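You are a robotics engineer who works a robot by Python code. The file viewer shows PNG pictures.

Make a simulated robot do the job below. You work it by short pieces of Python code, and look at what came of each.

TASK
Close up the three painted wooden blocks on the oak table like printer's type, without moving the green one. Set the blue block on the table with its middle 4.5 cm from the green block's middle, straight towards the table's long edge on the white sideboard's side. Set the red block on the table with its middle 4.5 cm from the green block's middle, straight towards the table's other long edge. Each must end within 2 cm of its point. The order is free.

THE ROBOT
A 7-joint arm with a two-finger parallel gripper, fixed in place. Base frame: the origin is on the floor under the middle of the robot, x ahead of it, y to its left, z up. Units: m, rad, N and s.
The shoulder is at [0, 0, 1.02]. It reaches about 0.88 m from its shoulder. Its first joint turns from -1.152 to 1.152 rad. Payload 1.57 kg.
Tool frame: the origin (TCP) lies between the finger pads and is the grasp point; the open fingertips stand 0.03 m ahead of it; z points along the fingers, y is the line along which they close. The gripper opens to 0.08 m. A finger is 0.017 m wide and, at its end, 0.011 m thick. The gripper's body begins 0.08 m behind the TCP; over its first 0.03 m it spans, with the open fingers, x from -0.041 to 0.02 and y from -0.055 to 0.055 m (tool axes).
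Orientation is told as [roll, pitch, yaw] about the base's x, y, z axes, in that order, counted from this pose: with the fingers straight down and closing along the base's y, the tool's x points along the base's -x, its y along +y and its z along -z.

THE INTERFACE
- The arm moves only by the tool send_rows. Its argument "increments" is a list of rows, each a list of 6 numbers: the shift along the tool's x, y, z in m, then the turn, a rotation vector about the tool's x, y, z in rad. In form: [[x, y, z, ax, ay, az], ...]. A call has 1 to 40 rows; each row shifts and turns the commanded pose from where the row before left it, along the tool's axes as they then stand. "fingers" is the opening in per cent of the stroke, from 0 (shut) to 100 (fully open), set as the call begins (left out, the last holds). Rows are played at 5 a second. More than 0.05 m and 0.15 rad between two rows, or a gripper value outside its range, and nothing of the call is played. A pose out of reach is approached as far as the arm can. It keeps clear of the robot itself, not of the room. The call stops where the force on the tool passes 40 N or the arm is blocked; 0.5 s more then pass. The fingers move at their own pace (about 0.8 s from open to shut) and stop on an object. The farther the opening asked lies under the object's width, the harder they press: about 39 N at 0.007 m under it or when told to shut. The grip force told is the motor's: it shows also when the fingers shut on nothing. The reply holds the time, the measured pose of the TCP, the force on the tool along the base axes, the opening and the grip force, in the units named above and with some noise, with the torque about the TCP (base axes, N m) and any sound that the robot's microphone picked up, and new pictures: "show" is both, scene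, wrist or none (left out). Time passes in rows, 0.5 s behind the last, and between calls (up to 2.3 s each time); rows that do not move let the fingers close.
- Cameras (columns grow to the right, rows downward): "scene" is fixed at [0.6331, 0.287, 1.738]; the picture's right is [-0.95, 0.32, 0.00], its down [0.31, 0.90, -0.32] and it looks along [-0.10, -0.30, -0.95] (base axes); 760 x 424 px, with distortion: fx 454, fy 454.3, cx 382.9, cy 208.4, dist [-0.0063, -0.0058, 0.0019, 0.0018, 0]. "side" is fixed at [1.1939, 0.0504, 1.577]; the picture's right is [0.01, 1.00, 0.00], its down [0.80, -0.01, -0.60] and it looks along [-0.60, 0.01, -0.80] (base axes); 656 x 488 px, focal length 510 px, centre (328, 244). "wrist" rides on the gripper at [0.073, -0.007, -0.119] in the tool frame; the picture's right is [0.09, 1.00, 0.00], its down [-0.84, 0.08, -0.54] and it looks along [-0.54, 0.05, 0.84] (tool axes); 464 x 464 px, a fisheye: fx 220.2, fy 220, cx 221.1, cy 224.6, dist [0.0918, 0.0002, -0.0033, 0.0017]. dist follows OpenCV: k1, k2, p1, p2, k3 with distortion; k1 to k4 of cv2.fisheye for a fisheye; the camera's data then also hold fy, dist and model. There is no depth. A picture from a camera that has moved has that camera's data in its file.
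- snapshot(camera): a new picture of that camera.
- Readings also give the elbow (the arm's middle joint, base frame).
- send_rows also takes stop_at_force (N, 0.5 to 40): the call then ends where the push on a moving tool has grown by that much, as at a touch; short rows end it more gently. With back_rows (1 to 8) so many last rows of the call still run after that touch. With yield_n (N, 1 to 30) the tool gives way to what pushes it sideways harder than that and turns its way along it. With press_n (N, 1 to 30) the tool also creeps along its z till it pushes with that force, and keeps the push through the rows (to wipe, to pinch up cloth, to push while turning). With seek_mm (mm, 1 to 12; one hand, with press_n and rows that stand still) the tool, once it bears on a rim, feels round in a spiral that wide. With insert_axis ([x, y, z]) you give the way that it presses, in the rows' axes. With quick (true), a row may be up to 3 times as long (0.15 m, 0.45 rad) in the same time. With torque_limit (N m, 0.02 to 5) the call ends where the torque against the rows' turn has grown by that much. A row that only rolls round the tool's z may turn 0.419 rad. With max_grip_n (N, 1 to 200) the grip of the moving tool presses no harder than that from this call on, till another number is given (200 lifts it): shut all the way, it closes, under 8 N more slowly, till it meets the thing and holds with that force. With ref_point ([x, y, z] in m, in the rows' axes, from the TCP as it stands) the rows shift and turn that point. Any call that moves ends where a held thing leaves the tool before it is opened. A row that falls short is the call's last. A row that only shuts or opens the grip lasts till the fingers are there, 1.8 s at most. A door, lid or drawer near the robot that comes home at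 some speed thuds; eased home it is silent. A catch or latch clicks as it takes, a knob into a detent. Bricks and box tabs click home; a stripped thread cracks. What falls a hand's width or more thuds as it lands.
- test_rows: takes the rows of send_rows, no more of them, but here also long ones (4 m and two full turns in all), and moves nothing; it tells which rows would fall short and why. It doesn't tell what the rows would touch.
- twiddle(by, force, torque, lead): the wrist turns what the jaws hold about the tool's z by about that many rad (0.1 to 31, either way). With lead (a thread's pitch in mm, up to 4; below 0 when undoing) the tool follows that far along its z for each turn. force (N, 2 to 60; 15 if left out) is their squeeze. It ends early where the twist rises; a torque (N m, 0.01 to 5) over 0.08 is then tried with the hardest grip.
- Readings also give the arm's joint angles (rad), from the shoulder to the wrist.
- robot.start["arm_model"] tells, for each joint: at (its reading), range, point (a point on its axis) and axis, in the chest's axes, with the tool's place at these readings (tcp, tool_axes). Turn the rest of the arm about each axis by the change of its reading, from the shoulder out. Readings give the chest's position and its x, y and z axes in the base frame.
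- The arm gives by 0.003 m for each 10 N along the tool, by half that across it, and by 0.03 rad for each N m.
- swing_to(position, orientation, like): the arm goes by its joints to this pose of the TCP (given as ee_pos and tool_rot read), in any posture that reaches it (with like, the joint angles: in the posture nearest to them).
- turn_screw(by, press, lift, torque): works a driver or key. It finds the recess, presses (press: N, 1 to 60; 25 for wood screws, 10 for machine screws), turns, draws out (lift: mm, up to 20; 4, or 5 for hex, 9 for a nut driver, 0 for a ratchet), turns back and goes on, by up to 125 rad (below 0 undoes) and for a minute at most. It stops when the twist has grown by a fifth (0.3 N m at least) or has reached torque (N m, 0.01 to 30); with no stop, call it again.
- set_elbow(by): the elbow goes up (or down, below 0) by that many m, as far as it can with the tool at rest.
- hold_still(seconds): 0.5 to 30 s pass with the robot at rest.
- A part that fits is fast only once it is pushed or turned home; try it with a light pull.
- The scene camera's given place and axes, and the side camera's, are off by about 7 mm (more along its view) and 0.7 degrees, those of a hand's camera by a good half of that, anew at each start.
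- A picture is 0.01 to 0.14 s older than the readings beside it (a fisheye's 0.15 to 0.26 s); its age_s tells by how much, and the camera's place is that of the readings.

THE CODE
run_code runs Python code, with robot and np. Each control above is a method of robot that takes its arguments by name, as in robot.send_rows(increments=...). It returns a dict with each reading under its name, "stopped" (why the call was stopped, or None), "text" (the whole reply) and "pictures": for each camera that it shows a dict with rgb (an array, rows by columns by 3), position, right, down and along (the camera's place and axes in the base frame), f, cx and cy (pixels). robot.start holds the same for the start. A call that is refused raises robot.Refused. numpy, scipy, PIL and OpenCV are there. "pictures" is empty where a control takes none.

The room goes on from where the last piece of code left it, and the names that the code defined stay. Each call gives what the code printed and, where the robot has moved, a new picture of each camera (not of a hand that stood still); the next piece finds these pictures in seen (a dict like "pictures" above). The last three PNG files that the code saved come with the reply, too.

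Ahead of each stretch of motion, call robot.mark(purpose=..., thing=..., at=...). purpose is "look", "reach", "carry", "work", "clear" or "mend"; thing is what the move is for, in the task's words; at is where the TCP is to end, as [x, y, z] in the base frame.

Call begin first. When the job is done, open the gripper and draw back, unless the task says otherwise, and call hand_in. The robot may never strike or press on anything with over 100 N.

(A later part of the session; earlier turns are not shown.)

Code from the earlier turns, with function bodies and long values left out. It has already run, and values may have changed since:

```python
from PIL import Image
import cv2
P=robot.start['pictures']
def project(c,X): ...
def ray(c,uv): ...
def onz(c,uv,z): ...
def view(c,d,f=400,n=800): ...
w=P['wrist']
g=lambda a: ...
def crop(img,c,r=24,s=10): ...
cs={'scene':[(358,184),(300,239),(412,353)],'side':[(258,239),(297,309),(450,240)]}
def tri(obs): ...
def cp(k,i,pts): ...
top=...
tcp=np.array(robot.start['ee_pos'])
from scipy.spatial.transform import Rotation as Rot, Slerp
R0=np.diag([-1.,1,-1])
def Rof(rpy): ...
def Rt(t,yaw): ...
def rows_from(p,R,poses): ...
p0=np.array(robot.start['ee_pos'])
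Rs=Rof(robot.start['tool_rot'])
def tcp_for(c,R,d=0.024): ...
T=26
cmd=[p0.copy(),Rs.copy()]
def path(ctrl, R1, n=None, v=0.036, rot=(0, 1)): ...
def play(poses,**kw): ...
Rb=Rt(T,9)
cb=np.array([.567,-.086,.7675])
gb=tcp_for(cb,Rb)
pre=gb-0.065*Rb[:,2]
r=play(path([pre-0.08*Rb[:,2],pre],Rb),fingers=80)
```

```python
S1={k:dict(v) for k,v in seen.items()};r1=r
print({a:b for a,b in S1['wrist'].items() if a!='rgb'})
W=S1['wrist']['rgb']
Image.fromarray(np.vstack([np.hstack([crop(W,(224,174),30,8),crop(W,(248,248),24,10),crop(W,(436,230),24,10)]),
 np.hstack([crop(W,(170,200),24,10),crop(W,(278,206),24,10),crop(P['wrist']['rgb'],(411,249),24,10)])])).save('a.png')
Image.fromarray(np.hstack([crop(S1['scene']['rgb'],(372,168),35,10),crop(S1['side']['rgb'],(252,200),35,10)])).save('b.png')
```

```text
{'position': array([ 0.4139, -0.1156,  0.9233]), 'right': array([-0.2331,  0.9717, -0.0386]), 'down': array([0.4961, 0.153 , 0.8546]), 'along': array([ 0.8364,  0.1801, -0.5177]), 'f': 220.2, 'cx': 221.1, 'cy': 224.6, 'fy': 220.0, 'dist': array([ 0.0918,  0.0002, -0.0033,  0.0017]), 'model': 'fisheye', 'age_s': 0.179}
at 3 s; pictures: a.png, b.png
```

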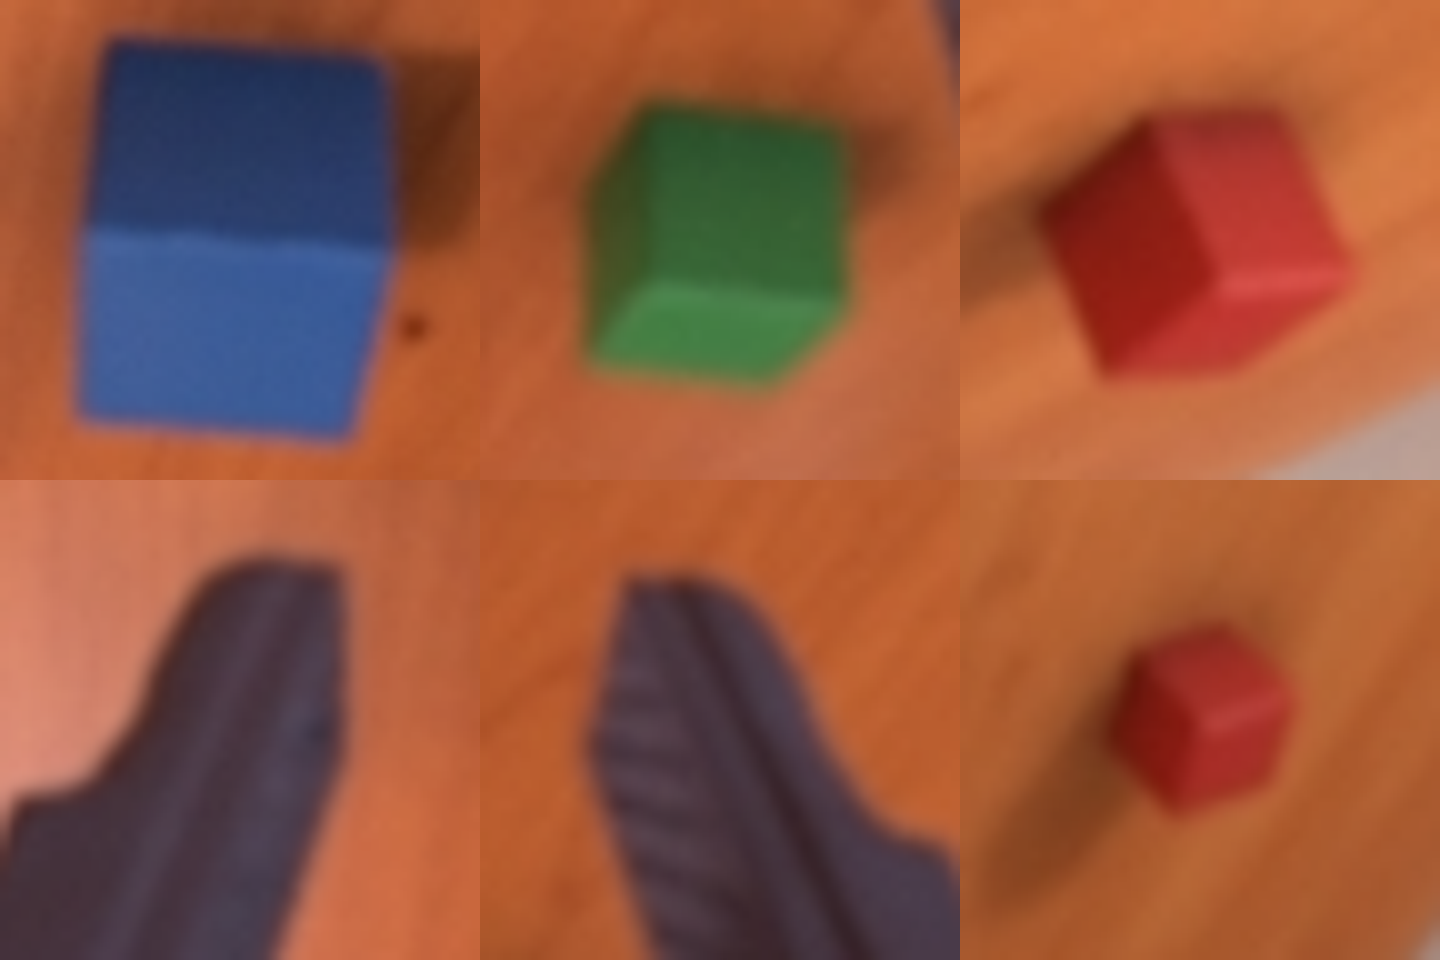

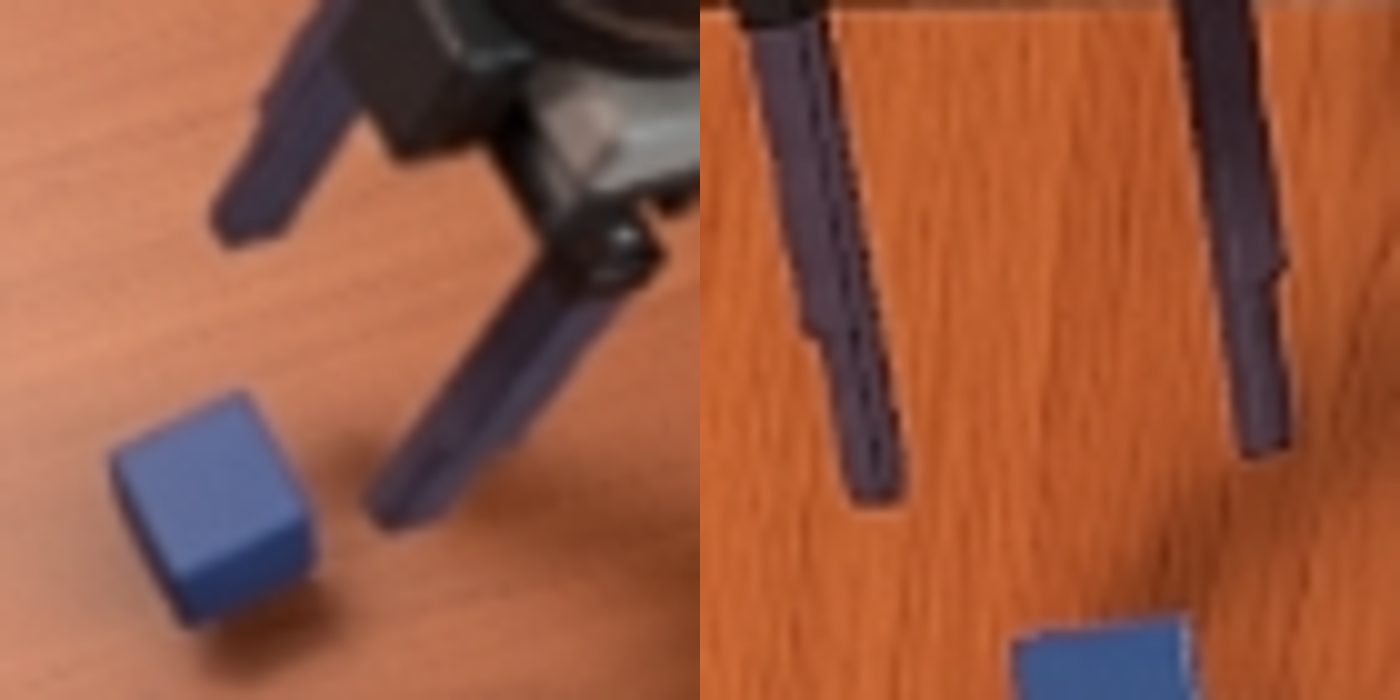

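```python
from scipy.optimize import least_squares
def px(pt,c,r,s,off=(0,0)): return np.array([(pt[0]-off[0])/s+c[0]-r-0.5,(pt[1]-off[1])/s+c[1]-r-0.5])
frames=[(robot.start,P),(r1,S1)]
OB=[] # (frame,cam,kind,data,uv,sigma)
def addb(fr,cam,b,d,c,r,s,off,sig=0.5):
    for k,pt in d.items(): OB.append((fr,cam,'b',(b,1 if k[0]=='+' else -1,1 if k[1]=='+' else -1,1 if k[2]=='t' else 0),px(pt,c,r,s,off),sig))
def addf(fr,cam,d,c,r,s,off=(0,0),sig=0.7):
    for k,pt in d: OB.append((fr,cam,'f',k,px(pt,c,r,s,off),sig))
for i in range(3):
    addb(0,'scene',i,dict(zip(['+-t','--t','-+t','++t'],top[('scene',i)])),cs['scene'][i],24,10,(480*i,0))
    addb(0,'side',i,dict(zip(['--t','-+t','++t','+-t'],top[('side',i)])),cs['side'][i],24,10,(480*i,480))
for i,d in enumerate([{'+-b':(181,857),'++b':(350,833)},{'+-b':(630,850),'++b':(820,848)},{'+-b':(1155,862),'++b':(1305,815),'--b':(1072,738)}]):
    addb(0,'side',i,d,cs['side'][i],24,10,(480*i,480))
ks=['--b','-+b','--t','-+t','+-t','++t','+-b']
addb(1,'wrist',0,dict(zip(ks,[(107,36),(387,60),(85,231),(396,254),(75,420),(353,442)])),(224,174),30,8,(0,0))
addb(1,'wrist',1,dict(zip(ks,[(646,98),(843,122),(655,286),(853,305),(586,370),(773,392),(584,195)])),(248,248),24,10,(480,0))
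addb(1,'wrist',2,dict(zip(ks,[(1150,112),(1280,104),(1224,283),(1358,270),(1104,383),(1238,372),(1037,212)])),(436,230),24,10,(960,0),0.8)
addb(0,'wrist',2,dict(zip(ks,[(1140,652),(1225,620),(1205,722),(1298,692),(1178,822),(1270,783),(1108,745)])),(411,249),24,10,(960,480),0.8)
# finger: (sx, sy, extra y)
addf(1,'wrist',[((1,-1,0),(343,563)),((-1,-1,0),(347,755))],(170,200),24,10,(0,480))
addf(1,'wrist',[((1,1,0),(624,572)),((-1,1,0),(586,750))],(278,206),24,10,(480,480))
addf(0,'wrist',[((1,-1,0),(180,392)),((-1,-1,0),(183,508)),((1,1,0),(832,447)),((-1,1,0),(808,555))],(220,198),80,6)
addf(1,'side',[((-1,-1,.0045),(877,506)),((-1,1,.0045),(1267,458))],(252,200),35,10,(700,0),0.5)
addf(0,'side',[((-1,-1,.0045),(302,519)),((-1,1,.0045),(692,515))],(168,83),60,8,(0,0),0.5)
addf(1,'scene',[((-1,-1,0),(228,250)),((1,-1,0),(285,235)),((-1,1,.009),(385,533)),((1,1,.009),(437,520)),((-1,1,0),(363,505))],(372,168),35,10)
addf(0,'scene',[((-1,-1,0),(418,303)),((1,-1,0),(477,287)),((-1,1,.009),(548,600)),((1,1,.009),(606,584)),((-1,1,0),(533,572))],(422,50),60,8)
for cam,uv in [('scene',(419.3,82.3)),('side',(171,166.3)),('wrist',(186,114.5))]: OB.append((0,cam,'c',None,np.array(uv),1.0))
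def adj(c,d,local):
    c=dict(c);A=np.array([c['right'],c['down'],c['along']]).T
    c['position']=c['position']+A@d[:3];A=A@Rot.from_rotvec(d[3:]).as_matrix()
    c['right'],c['down'],c['along']=A.T;return c
ci={'scene':0,'side':1,'wrist':2}
NB=3
def unpack(x): return x[:18].reshape(3,6),x[18],x[19],x[20:22],x[22:25],x[25:25+3*NB].reshape(NB,3),x[25+3*NB:].reshape(-1,6)
def camof(x,fr,cam):
    D,zt,a,cn,fg,B,E=unpack(x);c=frames[fr][1][cam]
    if cam=='wrist':
        c=dict(c);e=E[fr];p=np.array(frames[fr][0]['ee_pos']);Q=Rot.from_rotvec(e[3:]).as_matrix()
        c['position']=p+e[:3]+Q@(c['position']-p)
        for k in('right','down','along'): c[k]=Q@c[k]
    return adj(c,D[ci[cam]],0)
def res(x,show=False):
    D,zt,a,cn,fg,B,E=unpack(x);out=[];cc={}
    for fr,cam,kind,d,uv,sig in OB:
        if (fr,cam) not in cc: cc[fr,cam]=camof(x,fr,cam)
        if kind=='b':
            b,sx,sy,t=d;c_,s_=np.cos(B[b,2]),np.sin(B[b,2])
            X=[B[b,0]+a/2*(c_*sx-s_*sy),B[b,1]+a/2*(s_*sx+c_*sy),zt+t*a]
        elif kind=='f':
            rr=frames[fr][0];X=np.array(rr['ee_pos'])+E[fr,:3]+Rot.from_rotvec(E[fr,3:]).as_matrix()@Rof(rr['tool_rot'])@[d[0]*fg[0],d[1]*(rr['grip_width']/2+d[2]+fg[2]),fg[1]]
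        else: X=[*cn,zt]
        e=(project(cc[fr,cam],X)[0]-uv)
        if show and np.abs(e).max()>1: print(fr,cam,kind,d,e.round(1))
        out+=list(e/sig)
    out+=list((D/np.array([[.006]*3+[.009]*3]*2+[[.003]*3+[.006]*3])).ravel())
    out+=[(fg[0]-.0085)/.0007,(fg[1]-.03)/.001,fg[2]/.0007]
    out+=list((E/np.array([.0007]*3+[.003]*3)).ravel())
    return np.array(out)
x0=np.r_[np.zeros(18),.75,.0345,.335,-.305,.0085,.03,0,.567,-.086,.157,.726,-.005,0,.574,.298,.35,np.zeros(12)]
def fit(x0):
    s=least_squares(res,x0,loss='soft_l1',x_scale=0.01);x=s.x;res(x,True)
    D,zt,a,cn,fg,B,E=unpack(x);sd=np.sqrt(np.diag(np.linalg.inv(s.jac.T@s.jac)))
    print('cost',s.cost,len(s.fun));print(D.round(4));print('table',zt.round(4),sd[18].round(4),'size',a.round(4),cn.round(4),fg.round(4));print(np.c_[B[:,:2].round(4),np.degrees(B[:,2]).round(1)]);print(sd[25:25+3*NB].round(4));print(E.round(4))
    return x
X1=fit(x0)
```

```text
cost 22.79660355922502 199
[[-0.0012  0.0012 -0.0017 -0.014  -0.0026 -0.0059]
 [-0.0016  0.0006 -0.0062  0.0011 -0.0012  0.0019]
 [-0.0023  0.001  -0.0005 -0.0044 -0.0007  0.0055]]
table 0.7508 0.0014 size 0.0344 [ 0.3407 -0.3031] [0.0079 0.0298 0.001 ]
[[ 5.713e-01 -8.480e-02  9.000e+00]
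 [ 7.318e-01 -3.700e-03  2.000e-01]
 [ 5.789e-01  3.003e-01  2.010e+01]]
[0.0011 0.0008 0.0106 0.0015 0.0011 0.0124 0.0019 0.0019 0.0136]
[[ 0.0005  0.0002 -0.      0.0003 -0.0015 -0.0011]
 [-0.0006 -0.0001 -0.     -0.0002  0.0007  0.0003]]
at 3 s; pictures: none, as the robot has not moved
```

```python
cmd[0]=cmd[0]+np.array([.0007,.0006,.0004]);cmd[1]=Rot.from_euler('z',-0.002).as_matrix()@cmd[1]
zc=0.7508+0.0172
cb=np.array([.5713,-.0848,zc]);gb=tcp_for(cb,Rb)
robot.mark(purpose='reach',thing='blue block',at=gb.tolist())
r=play(path([gb-0.03*Rb[:,2],gb],Rb,n=5))
assert not r['stopped']
r=play([(gb,Rb)],fingers=0,max_grip_n=18)
```

```text
time: 4.2
ee_pos: [0.5612, -0.0853, 0.7884]
tool_rot: [0.003, -0.454, 0.152]
ft_force: [-0.7, -0.8, 0.1]
wrist_torque: [0.03, -0.01, 0.0]
grip_width: 0.0639
grip_force: 0.2
joint angles: [0.215, 0.588, 0.639, 1.304, 0.717, 0.244, -1.035]
elbow: [0.2799, -0.0623, 1.2083]
joints allow a turn about the tool's z of: [4.363, -2.269]
chest position: [-0.0006, -0.0002, 1.0198]
chest axes: [[1.0, 0.0, 0.0], [0.0, 1.0, 0.0], [0.0, 0.0, 1.0]]
aim [ 0.5609 -0.0864  0.7896]
time: 6.7
ee_pos: [0.5614, -0.0852, 0.7887]
tool_rot: [0.0, -0.453, 0.154]
ft_force: [-1.0, 0.6, 1.1]
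mean force: [0.12, 0.04, -0.23]
wrist_torque: [-0.02, -0.01, -0.01]
grip_width: 0.0351
grip_force: 19.2
joint angles: [0.215, 0.586, 0.639, 1.304, 0.717, 0.244, -1.037]
elbow: [0.2799, -0.0623, 1.2083]
joints allow a turn about the tool's z of: [4.363, -2.269]
chest position: [-0.0006, -0.0002, 1.0198]
chest axes: [[1.0, 0.0, 0.0], [0.0, 1.0, 0.0], [0.0, 0.0, 1.0]]
aim [ 0.5609 -0.0864  0.7896]
at 7 s; pictures: scene, wrist, side
```

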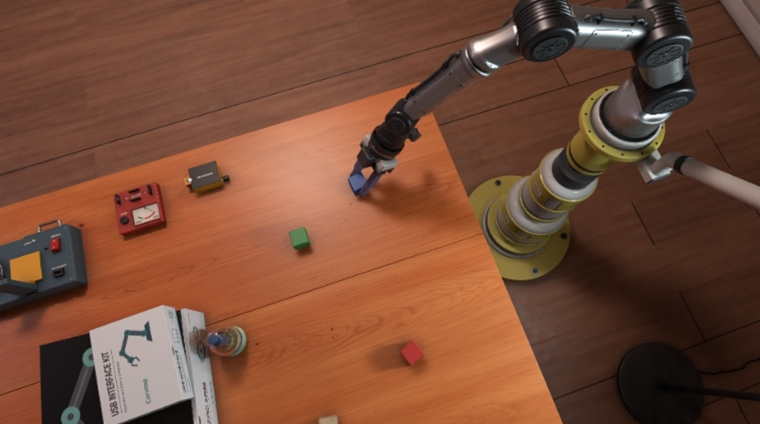

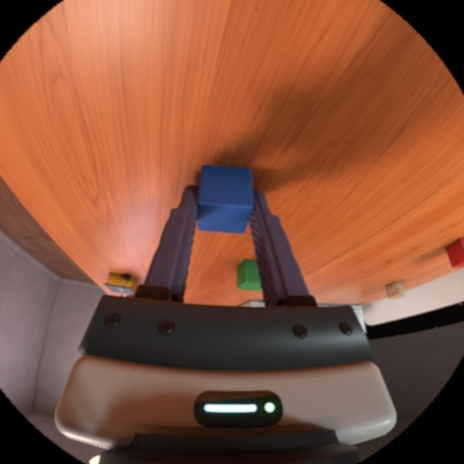

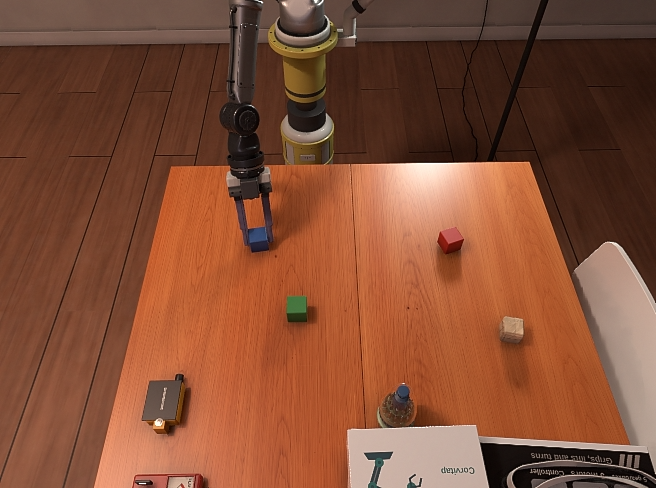

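```python
S2={k:dict(v) for k,v in seen.items()};r2=r
Rp=Rt(T,0.2)
green=np.array([.7318,-.0037,zc])
pb=tcp_for(green+[0,-.052,0],Rp);up=np.array([0,0,1.])
robot.mark(purpose='carry',thing='blue block',at=pb.tolist())
r=play(path([gb+0.07*up,pb+0.08*up,pb+0.035*up],Rp,n=11,rot=(0.1,0.9)))
S3={k:robot.snapshot(camera=k)['pictures'][k] for k in('wrist','side','scene')};r3=r
Image.fromarray(np.hstack([crop(S3['wrist']['rgb'],(250,195),70,5),crop(S3['side']['rgb'],(280,292),35,10)])).save('a.png')
```

```text
time: 9.3
ee_pos: [0.7217, -0.056, 0.8243]
tool_rot: [0.004, -0.454, -0.001]
ft_force: [-0.4, 0.1, 0.4]
wrist_torque: [0.0, 0.03, 0.01]
grip_width: 0.0351
grip_force: 18.9
joint angles: [0.091, 1.155, 0.101, 0.77, 0.072, 0.665, -0.14]
elbow: [0.353, -0.0335, 1.1252]
joints allow a turn about the tool's z of: [3.142, -2.793]
chest position: [-0.0006, -0.0002, 1.0198]
chest axes: [[1.0, 0.0, 0.0], [0.0, 1.0, 0.0], [0.0, 0.0, 1.0]]
aim [ 0.7213 -0.0557  0.8246]
at 9 s; pictures: scene, wrist, side, a.png
```

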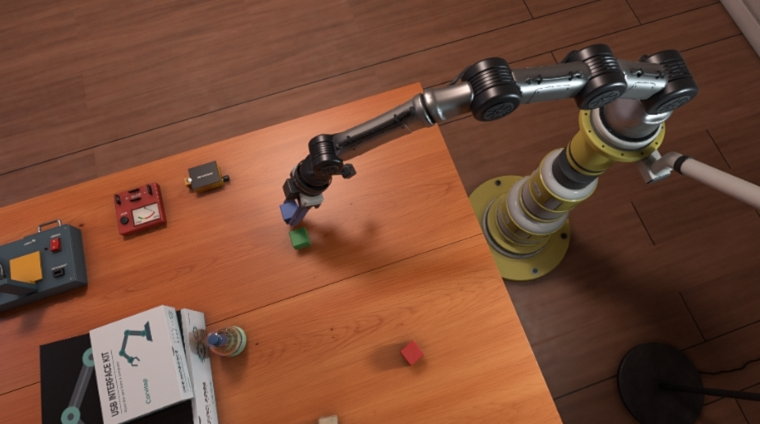

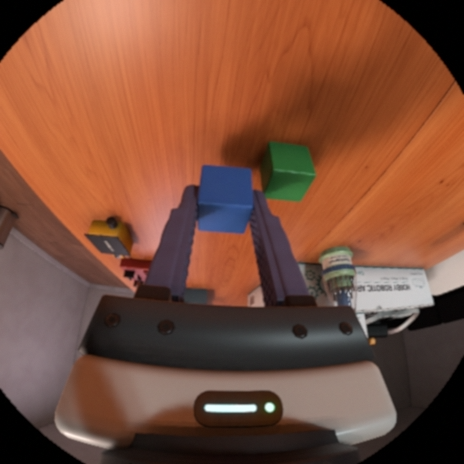

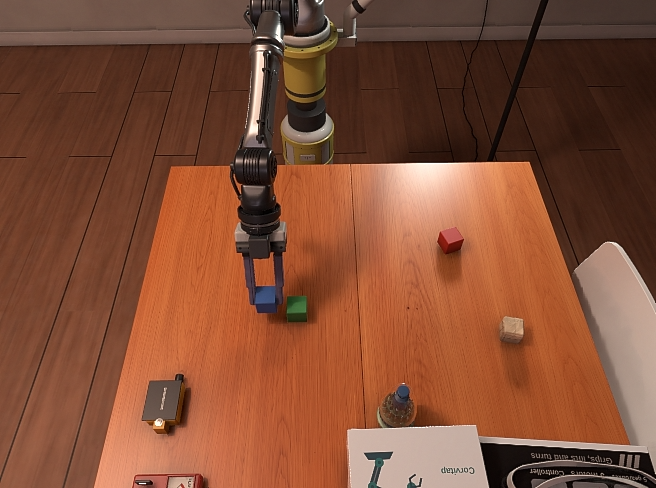

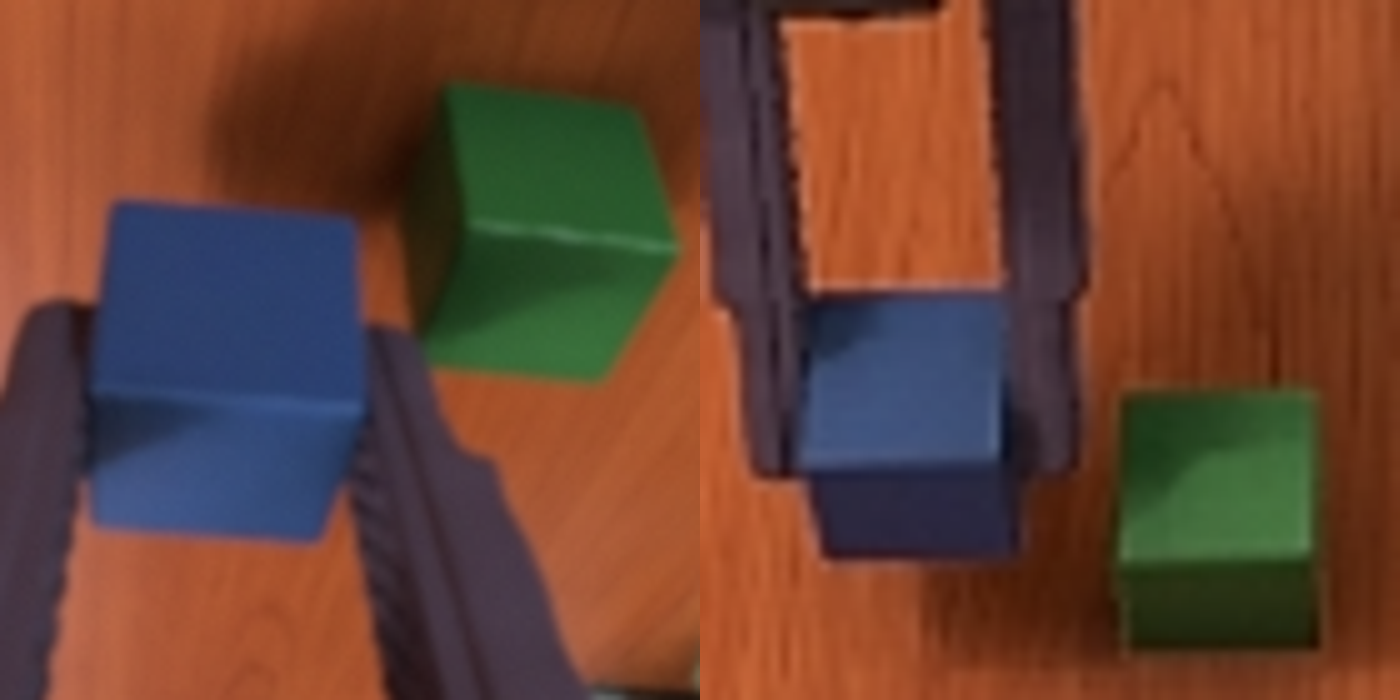

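```python
frames.append((r3,S3))
addb(2,'wrist',1,dict(zip(ks,[(447,82),(636,105),(468,225),(681,250),(420,365),(602,382)])),(250,195),70,5,(0,0))
addf(2,'side',[((-1,-1,.0045),(777,478)),((-1,1,.0045),(1050,476))],(280,292),35,10,(700,0),0.7)
X2=fit(np.r_[X1,np.zeros(6)])
cw=camof(X2,2,'wrist');csd=camof(X2,2,'side');csc=camof(X2,2,'scene')
def corner(p,k,a=0.0347): 
    R=Rot.from_rotvec(p[3:6]).as_matrix()
    return p[:3]+R@(a/2*np.array([1 if k[0]=='+' else -1,1 if k[1]=='+' else -1,1 if k[2]=='t' else -1]))
def fitblock(obs,p0):
    s=least_squares(lambda p:np.concatenate([project(c,corner(p,k))[0]-uv for c,k,uv in obs]),np.r_[p0,0,0,0],x_scale=0.01)
    return s.x[:3].round(4),np.degrees(s.x[3:]).round(1),np.abs(s.fun).max().round(2)
ob=[(cw,k,px(p,(250,195),70,5)) for k,p in zip(ks,[(112,199),(354,217),(92,392),(366,413),(89,527),(322,545)])]
ob+=[(csd,k,px(p,(280,292),35,10,(700,0))) for k,p in {'--t':(808,294),'-+t':(1005,291),'++t':(1002,465),'+-t':(800,468),'+-b':(822,560),'++b':(1020,557)}.items()]
print('blue',fitblock(ob,[.73,-.056,.8]))
print('finger outer',onz(csd,[px(p,(280,292),35,10,(700,0)) for p in[(1080,450),(750,450)]],0.805).round(4))
print('green face',onz(csd,[px(p,(280,292),35,10,(700,0)) for p in[(1121,395),(1118,555)]],0.7855).round(4))
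```

```text
1 wrist b (0, 1, -1, 1) [ 1.1 -0. ]
cost 27.31440828911733 221
[[-0.0018  0.0016 -0.0015 -0.0136 -0.0021 -0.0054]
 [-0.0016  0.001  -0.0064  0.0009 -0.0014  0.0028]
 [-0.0019  0.0013 -0.0014 -0.0028 -0.0027  0.0061]]
table 0.7498 0.0015 size 0.0344 [ 0.34   -0.3037] [0.008  0.0299 0.0012]
[[ 5.711e-01 -8.510e-02  8.900e+00]
 [ 7.318e-01 -4.200e-03  4.000e-01]
 [ 5.791e-01  3.003e-01  2.010e+01]]
[0.0008 0.0006 0.0105 0.001  0.0008 0.0088 0.0014 0.0015 0.0136]
[[ 0.0004  0.0001 -0.0001  0.0001 -0.0013 -0.001 ]
 [-0.0008 -0.0004 -0.0007 -0.0009  0.0012  0.    ]
 [ 0.0001  0.0002  0.001   0.001  -0.0005 -0.0003]]
blue (array([ 0.7324, -0.0564,  0.8027]), array([0. , 0.4, 0.1]), np.float64(0.87))
finger outer [[ 0.7391 -0.0268  0.805 ]
 [ 0.7382 -0.0848  0.805 ]]
green face [[ 0.7162 -0.0217  0.7855]
 [ 0.7492 -0.0211  0.7855]]
at 9 s; pictures: none, as the robot has not moved
```

```python
tgt=pb+np.array([-.0004,0,-.0012])
r=play(path([tgt],Rp,n=6),stop_at_force=4)
print(r['stopped'])
s=robot.snapshot(camera='side')['pictures']['side'];wv=robot.snapshot(camera='wrist')['pictures']['wrist']
Image.fromarray(np.hstack([crop(wv['rgb'],(260,200),70,5),crop(s['rgb'],(280,300),35,10)])).save('a.png')
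```

```text
time: 11.2
ee_pos: [0.721, -0.0563, 0.7891]
tool_rot: [0.004, -0.454, -0.001]
ft_force: [-0.9, 0.4, 1.3]
wrist_torque: [-0.05, 0.0, 0.01]
grip_width: 0.0351
grip_force: 18.8
joint angles: [0.091, 1.204, 0.119, 0.75, 0.075, 0.616, -0.145]
elbow: [0.3578, -0.0349, 1.1037]
joints allow a turn about the tool's z of: [3.142, -2.793]
chest position: [-0.0006, -0.0002, 1.0198]
chest axes: [[1.0, 0.0, 0.0], [0.0, 1.0, 0.0], [0.0, 0.0, 1.0]]
aim [ 0.7209 -0.0557  0.7884]
None
at 11 s; pictures: scene, wrist, side, a.png
```

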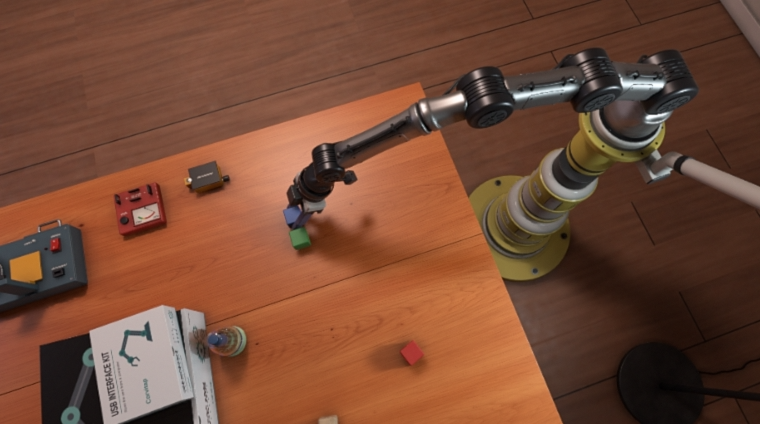

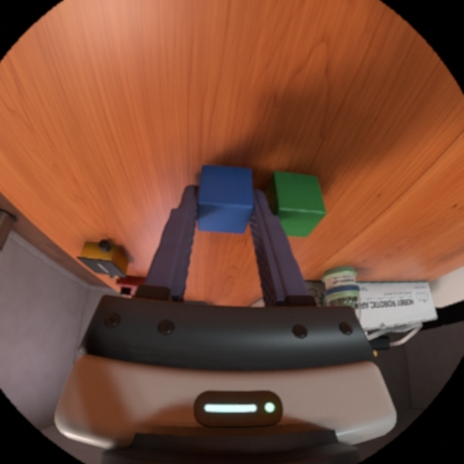

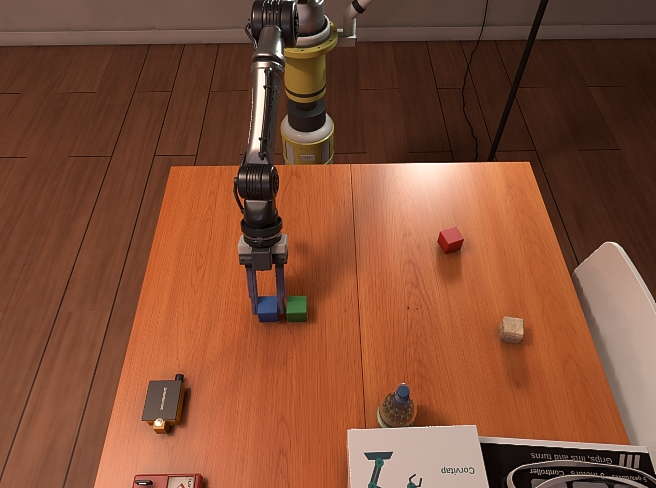

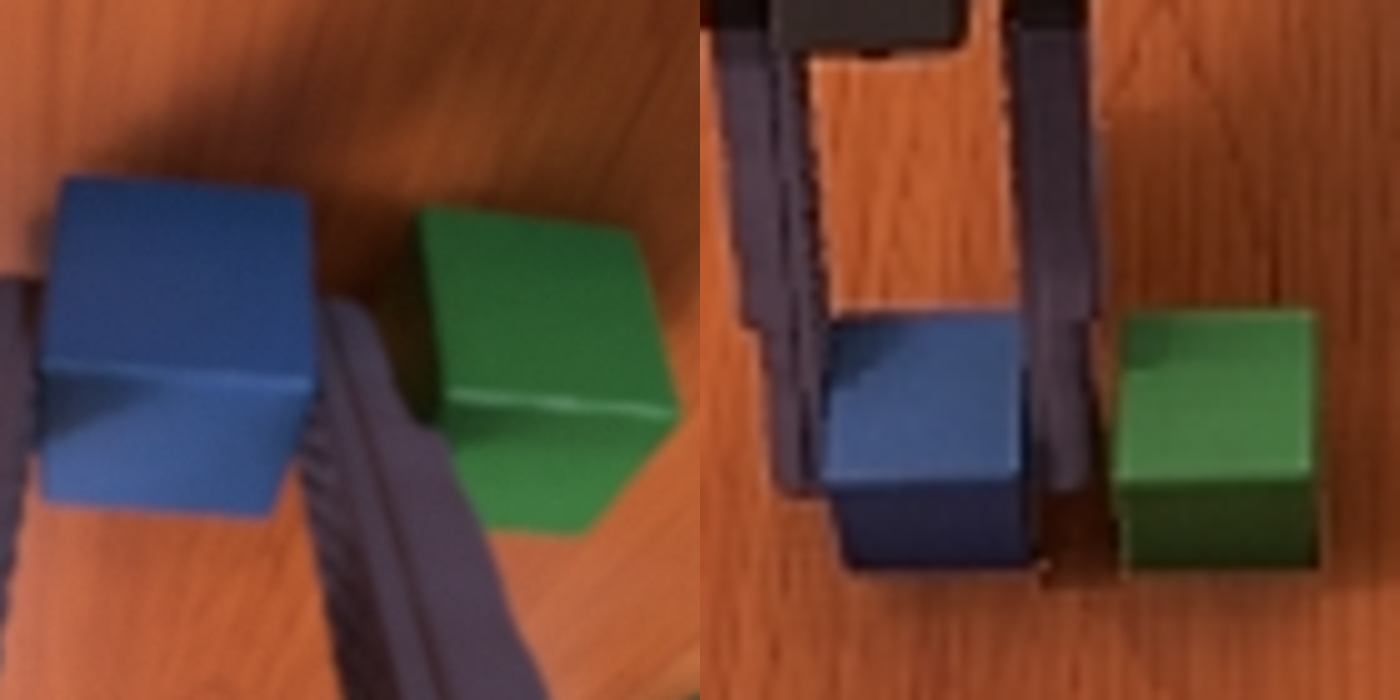

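```python
back=cmd[0]-0.055*Rp[:,2]+np.array([0,0,0.005])
robot.mark(purpose='clear',thing='blue block',at=back.tolist())
r=play([(cmd[0].copy(),Rp)],fingers=49)
assert 0.0375<r['grip_width']<0.0415
r=play(path([back],Rp,n=5))
assert not r['stopped']
Rr=Rt(T,20.1);cr=np.array([.5791,.3003,zc]);gr=tcp_for(cr,Rr);prer=gr-0.065*Rr[:,2]
robot.mark(purpose='reach',thing='red block',at=gr.tolist())
r=play(path([back-0.05*Rp[:,2],prer-0.06*Rr[:,2],prer],Rr,v=0.042),fingers=80)
S4={k:robot.snapshot(camera=k)['pictures'][k] for k in('wrist','side','scene')};r4=r
Image.fromarray(np.hstack([crop(S4['wrist']['rgb'],(224,174),35,10),crop(S4['side']['rgb'],(280,300),35,10)])).save('a.png')
```

```text
time: 12.2
ee_pos: [0.7215, -0.0556, 0.7876]
tool_rot: [0.002, -0.454, -0.001]
ft_force: [0.9, -0.3, -0.5]
mean force: [-0.33, -0.17, 0.33]
wrist_torque: [0.02, 0.02, 0.01]
grip_width: 0.0393
grip_force: 0.1
joint angles: [0.091, 1.206, 0.12, 0.75, 0.073, 0.614, -0.143]
elbow: [0.3554, -0.0318, 1.1048]
joints allow a turn about the tool's z of: [3.142, -2.793]
chest position: [-0.0006, -0.0002, 1.0198]
chest axes: [[1.0, 0.0, 0.0], [0.0, 1.0, 0.0], [0.0, 0.0, 1.0]]
aim [ 0.7209 -0.0557  0.7884]
time: 13.5
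ee_pos: [0.6962, -0.0564, 0.8419]
tool_rot: [0.002, -0.454, -0.001]
ft_force: [0.4, 0.7, 0.6]
wrist_torque: [0.01, -0.01, 0.0]
grip_width: 0.0393
grip_force: 0.1
joint angles: [0.094, 1.004, 0.173, 0.929, 0.079, 0.588, -0.152]
elbow: [0.3352, -0.0318, 1.1616]
joints allow a turn about the tool's z of: [3.142, -2.793]
chest position: [-0.0006, -0.0002, 1.0198]
chest axes: [[1.0, 0.0, 0.0], [0.0, 1.0, 0.0], [0.0, 0.0, 1.0]]
aim [ 0.6968 -0.0558  0.8428]
time: 16.7
ee_pos: [0.5421, 0.2865, 0.8491]
tool_rot: [-0.005, -0.45, 0.35]
ft_force: [-0.4, 0.1, 0.2]
wrist_torque: [0.04, 0.01, -0.01]
grip_width: 0.0641
grip_force: 0.0
joint angles: [-0.515, 0.679, 0.374, 1.295, -0.22, 0.358, 0.354]
elbow: [0.252, 0.1432, 1.2316]
joints allow a turn about the tool's z of: [2.618, -3.316]
chest position: [-0.0006, -0.0002, 1.0198]
chest axes: [[1.0, 0.0, 0.0], [0.0, 1.0, 0.0], [0.0, 0.0, 1.0]]
aim [0.5425 0.2869 0.848 ]
at 17 s; pictures: scene, wrist, side, a.png
```

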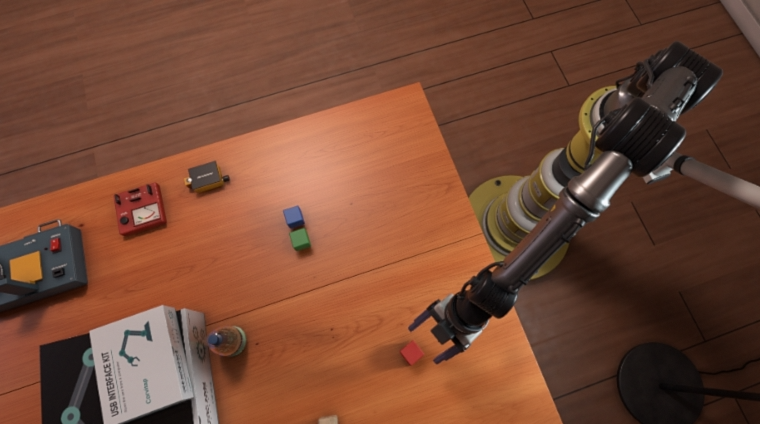

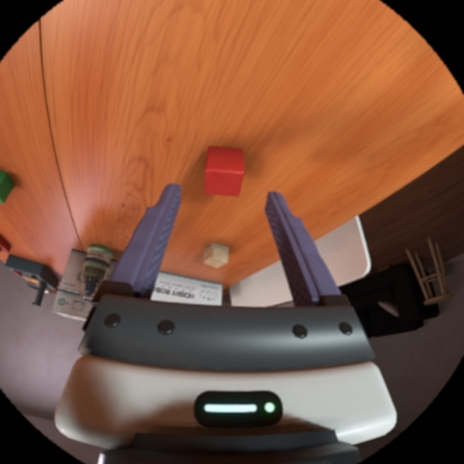

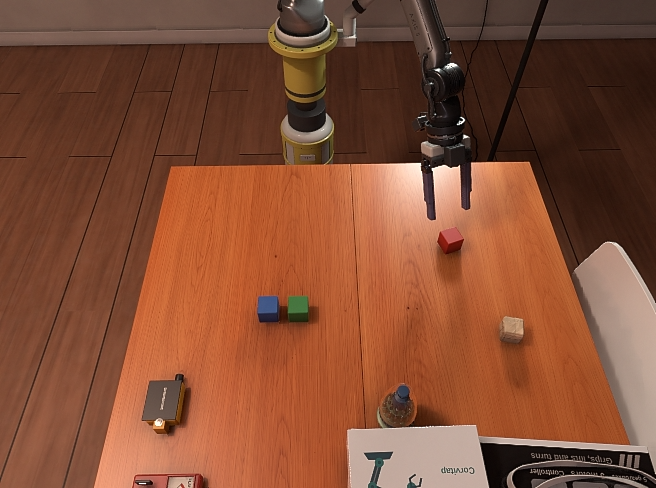

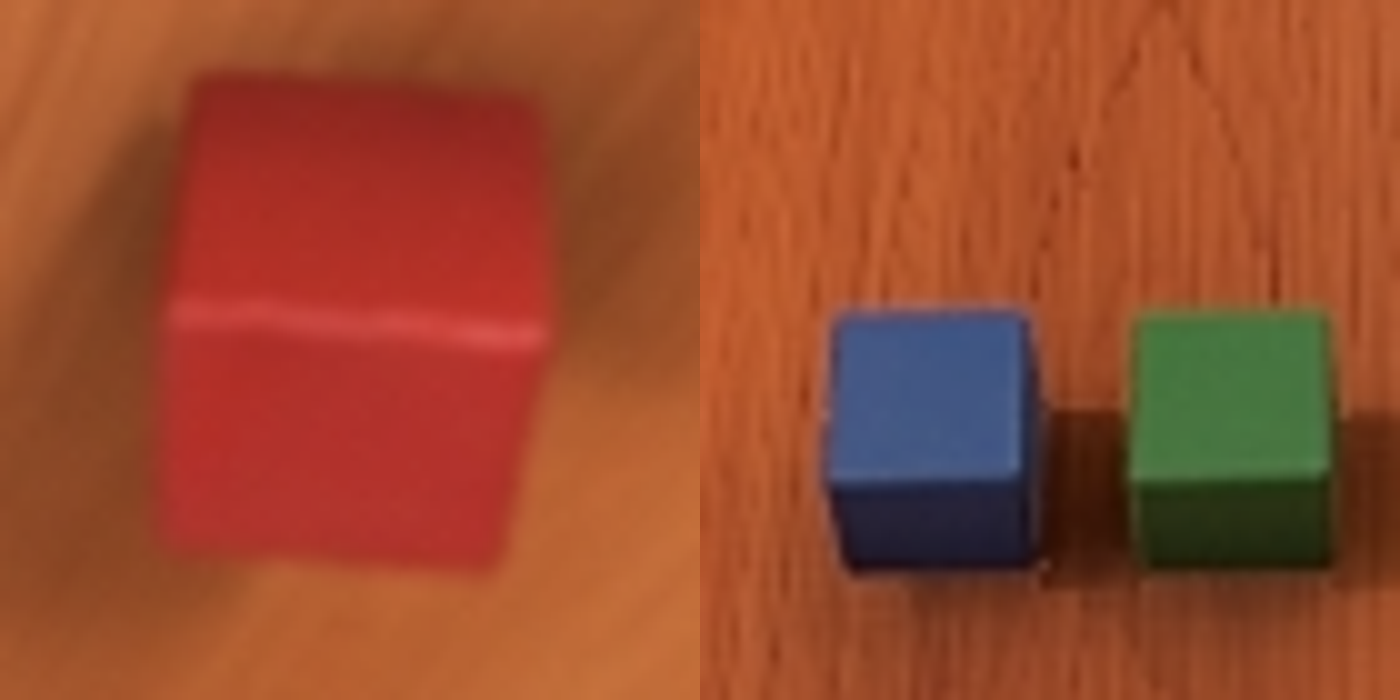

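```python
def centroid(img,c,col,r=18):
    a=img[c[1]-r:c[1]+r,c[0]-r:c[0]+r].astype(float)
    a=cv2.resize(a,None,fx=8,fy=8,interpolation=cv2.INTER_CUBIC)
    m={'g':(a[...,1]>a[...,0])&(a[...,1]>a[...,2]*1.15),'b':(a[...,2]>a[...,0])&(a[...,2]>a[...,1])}[col]
    n,l,st,ce=cv2.connectedComponentsWithStats(m.astype(np.uint8));i=1+np.argmax(st[1:,4])
    return (ce[i]+.5)/8-.5+np.array(c)-r
for k,cam in(('side',csd),('scene',csc)):
    a=centroid(P[k]['rgb'],cs[k][1],'g');b=centroid(S4[k]['rgb'],cs[k][1],'g')
    print(k,'green shift',(onz(cam,b,.775)-onz(cam,a,.775)).round(4))
frames.append((r4,S4))
addb(3,'wrist',2,dict(zip(ks,[(195,70),(538,98),(167,312),(555,338),(157,553),(497,578)])),(224,174),35,10,(0,0))
X3=fit(np.r_[X2,np.zeros(6)])
```

```text
side green shift [[0.0002 0.0023 0.    ]]
scene green shift [[-0.0001  0.0017 -0.    ]]
1 wrist b (0, 1, -1, 1) [ 1.1 -0. ]
cost 28.821279933217916 239
[[-0.0016  0.0016 -0.0011 -0.0135 -0.0022 -0.006 ]
 [-0.0013  0.0012 -0.006   0.0011 -0.0018  0.0024]
 [-0.002   0.0014 -0.0014 -0.0024 -0.0023  0.0061]]
table 0.7496 0.0013 size 0.0344 [ 0.34   -0.3039] [0.008  0.0299 0.0012]
[[ 5.710e-01 -8.520e-02  9.000e+00]
 [ 7.316e-01 -4.200e-03  4.000e-01]
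 [ 5.787e-01  3.001e-01  2.020e+01]]
[0.0008 0.0006 0.0105 0.0009 0.0006 0.0087 0.0011 0.0008 0.009 ]
[[ 0.0005  0.0001 -0.0002 -0.0004 -0.0011 -0.0008]
 [-0.0009 -0.0005 -0.0009 -0.0012  0.0011  0.0002]
 [-0.      0.0003  0.0008  0.0009 -0.0004 -0.0002]
 [ 0.0001  0.0001  0.0002  0.0007  0.0001 -0.    ]]
at 17 s; pictures: none, as the robot has not moved
```

```python
cr=np.array([.5787,.3001,zc-0.0005]);gr=tcp_for(cr,Rr)
robot.mark(purpose='reach',thing='red block',at=gr.tolist())
r=play(path([gr-0.03*Rr[:,2],gr],Rr,n=5))
assert not r['stopped']
r=play([(gr,Rr)],fingers=0,max_grip_n=18);rg=r
assert 0.032<r['grip_width']<0.037 and r['grip_force']>10
green=np.array([.7317,-.0021,zc-0.0005])
Rq=Rt(T,0.3)
pr=tcp_for(green+[0,.056,0],Rq)
robot.mark(purpose='carry',thing='red block',at=pr.tolist())
r=play(path([gr+0.08*up,pr+0.085*up,pr+0.035*up],Rq,n=14,rot=(0.1,0.9)))
S5={k:robot.snapshot(camera=k)['pictures'][k] for k in('wrist','side','scene')};r5=r
Image.fromarray(np.hstack([crop(S5['wrist']['rgb'],(195,190),70,5),crop(S5['side']['rgb'],(313,292),35,10)])).save('a.png')
```

```text
time: 18.2
ee_pos: [0.568, 0.2969, 0.7892]
tool_rot: [-0.004, -0.452, 0.35]
ft_force: [0.6, -0.4, -0.1]
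wrist_torque: [-0.01, -0.02, 0.01]
grip_width: 0.0641
grip_force: 0.0
joint angles: [-0.506, 0.859, 0.363, 1.15, -0.225, 0.33, 0.354]
elbow: [0.2808, 0.1557, 1.1783]
joints allow a turn about the tool's z of: [2.618, -3.316]
chest position: [-0.0006, -0.0002, 1.0198]
chest axes: [[1.0, 0.0, 0.0], [0.0, 1.0, 0.0], [0.0, 0.0, 1.0]]
aim [0.5688 0.2965 0.7891]
time: 20.2
ee_pos: [0.5681, 0.2965, 0.7893]
tool_rot: [-0.004, -0.452, 0.35]
ft_force: [-0.5, -0.5, -0.7]
mean force: [0.12, 0.05, 0.06]
wrist_torque: [0.0, 0.02, 0.01]
grip_width: 0.035
grip_force: 19.1
joint angles: [-0.506, 0.859, 0.365, 1.152, -0.223, 0.33, 0.353]
elbow: [0.2808, 0.1557, 1.1783]
joints allow a turn about the tool's z of: [2.618, -3.316]
chest position: [-0.0006, -0.0002, 1.0198]
chest axes: [[1.0, 0.0, 0.0], [0.0, 1.0, 0.0], [0.0, 0.0, 1.0]]
aim [0.5688 0.2965 0.7891]
time: 23.5
ee_pos: [0.7205, 0.0531, 0.8248]
tool_rot: [0.004, -0.454, 0.007]
ft_force: [-0.1, -0.4, -1.0]
wrist_torque: [0.01, 0.01, 0.01]
grip_width: 0.035
grip_force: 19.4
joint angles: [-0.084, 1.14, 0.136, 0.747, -0.049, 0.667, 0.108]
elbow: [0.3522, 0.0291, 1.1226]
joints allow a turn about the tool's z of: [2.793, -3.142]
chest position: [-0.0006, -0.0002, 1.0198]
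chest axes: [[1.0, 0.0, 0.0], [0.0, 1.0, 0.0], [0.0, 0.0, 1.0]]
aim [0.7212 0.0538 0.8241]
at 23 s; pictures: scene, wrist, side, a.png
```

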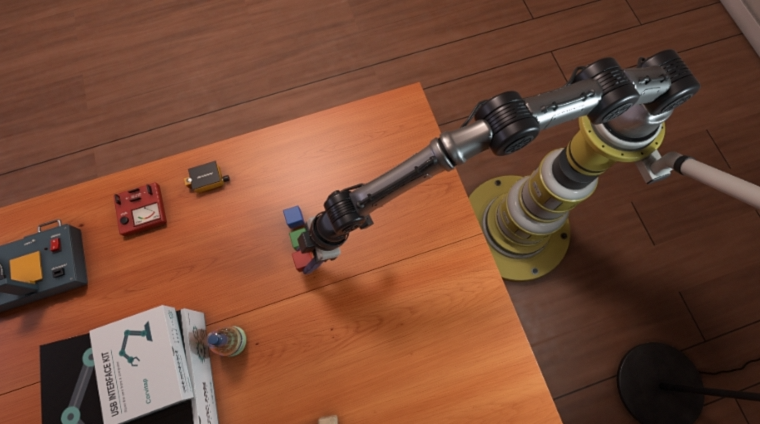

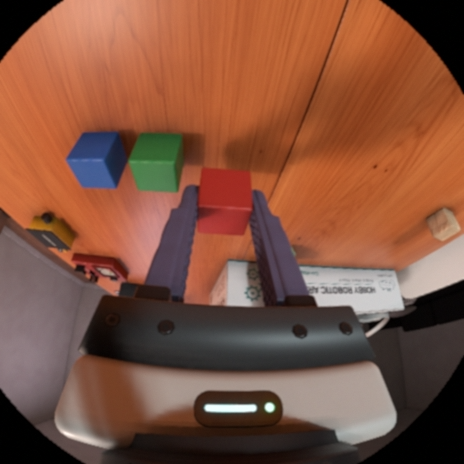

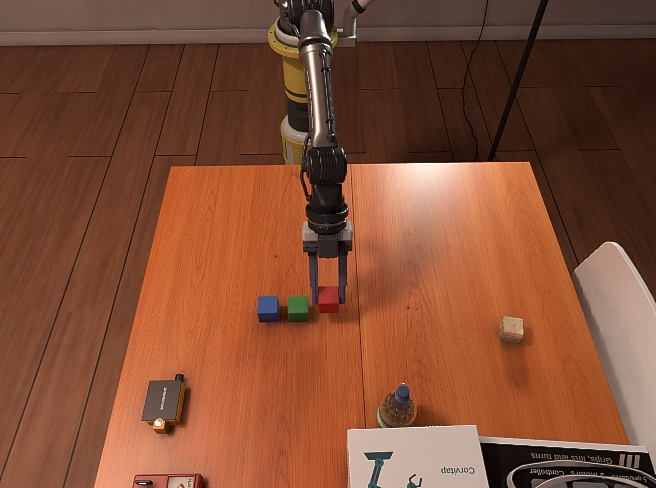

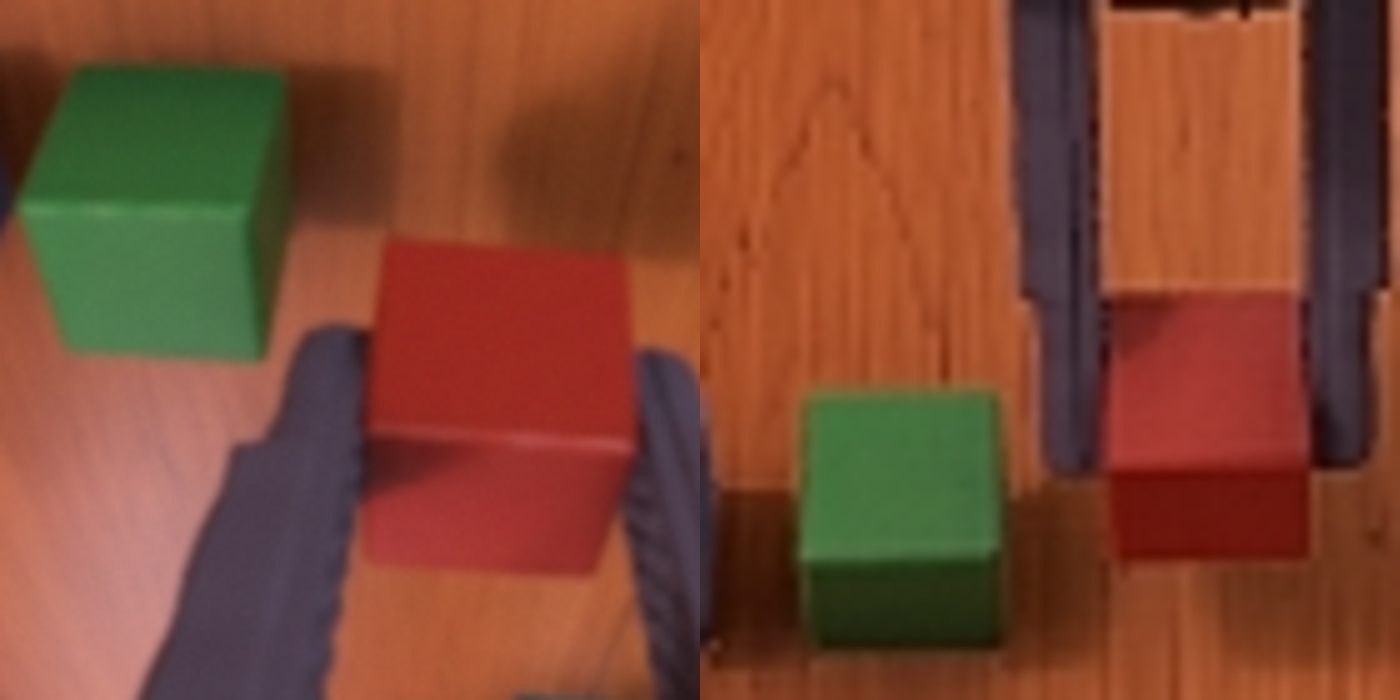

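```python
D=unpack(X3)[0]
cw5=adj(S5['wrist'],D[2],0);csd=adj(S5['side'],D[1],0);csc=adj(S5['scene'],D[0],0)
q=lambda p:px(p,(313,292),35,10,(700,0))
ob=[(cw5,k,px(p,(195,190),70,5)) for k,p in zip(ks,[(386,238),(627,257),(366,431),(638,450),(363,560),(595,578)])]
ob+=[(csd,k,q(p)) for k,p in {'--t':(1108,296),'-+t':(1303,294),'++t':(1310,466),'+-t':(1108,468),'+-b':(1115,561),'++b':(1310,558)}.items()]
print('red',fitblock(ob,[.73,.056,.8]))
ob=[(cw5,k,px(p,(195,190),70,5)) for k,p in zip(ks,[(76,63),(287,68),(17,207),(247,212),(68,352),(264,363)])]
ob+=[(csd,k,q(p)) for k,p in {'--t':(805,392),'-+t':(1000,390),'++t':(1000,555),'+-t':(799,558),'+-b':(812,650),'++b':(1004,648)}.items()]
print('green',fitblock(ob,[.73,0,.77]))
print('finger outer',onz(csd,[q((1042,440))],0.805).round(4),'green face',onz(csd,[q((1000,480))],0.785).round(4))
```

```text
red (array([0.7339, 0.0536, 0.8022]), array([-0.1,  0.6,  0.3]), np.float64(1.13))
green (array([ 0.7313, -0.0019,  0.7669]), array([-0.2,  0.8,  0.4]), np.float64(0.99))
finger outer [[0.7378 0.0245 0.805 ]] green face [[0.7341 0.0164 0.785 ]]
at 23 s; pictures: none, as the robot has not moved
```

```python
tgt=pr+np.array([-.0018,.0008,-.0008])
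r=play(path([tgt+0.02*up,tgt],Rq,n=6),stop_at_force=4)
print(r['stopped'])
s=robot.snapshot(camera='side')['pictures']['side'];wv=robot.snapshot(camera='wrist')['pictures']['wrist']
Image.fromarray(np.hstack([crop(wv['rgb'],(190,200),70,5),crop(s['rgb'],(313,300),35,10)])).save('a.png')
```

```text
time: 25.4
ee_pos: [0.7186, 0.0547, 0.7895]
tool_rot: [0.004, -0.454, 0.007]
ft_force: [-0.2, -1.2, 0.1]
wrist_torque: [-0.01, 0.01, 0.04]
grip_width: 0.035
grip_force: 19.5
joint angles: [-0.086, 1.176, 0.162, 0.747, -0.054, 0.606, 0.115]
elbow: [0.3549, 0.0308, 1.1054]
joints allow a turn about the tool's z of: [2.793, -3.142]
chest position: [-0.0006, -0.0002, 1.0198]
chest axes: [[1.0, 0.0, 0.0], [0.0, 1.0, 0.0], [0.0, 0.0, 1.0]]
aim [0.7194 0.0546 0.7883]
None
at 25 s; pictures: scene, wrist, side, a.png
```

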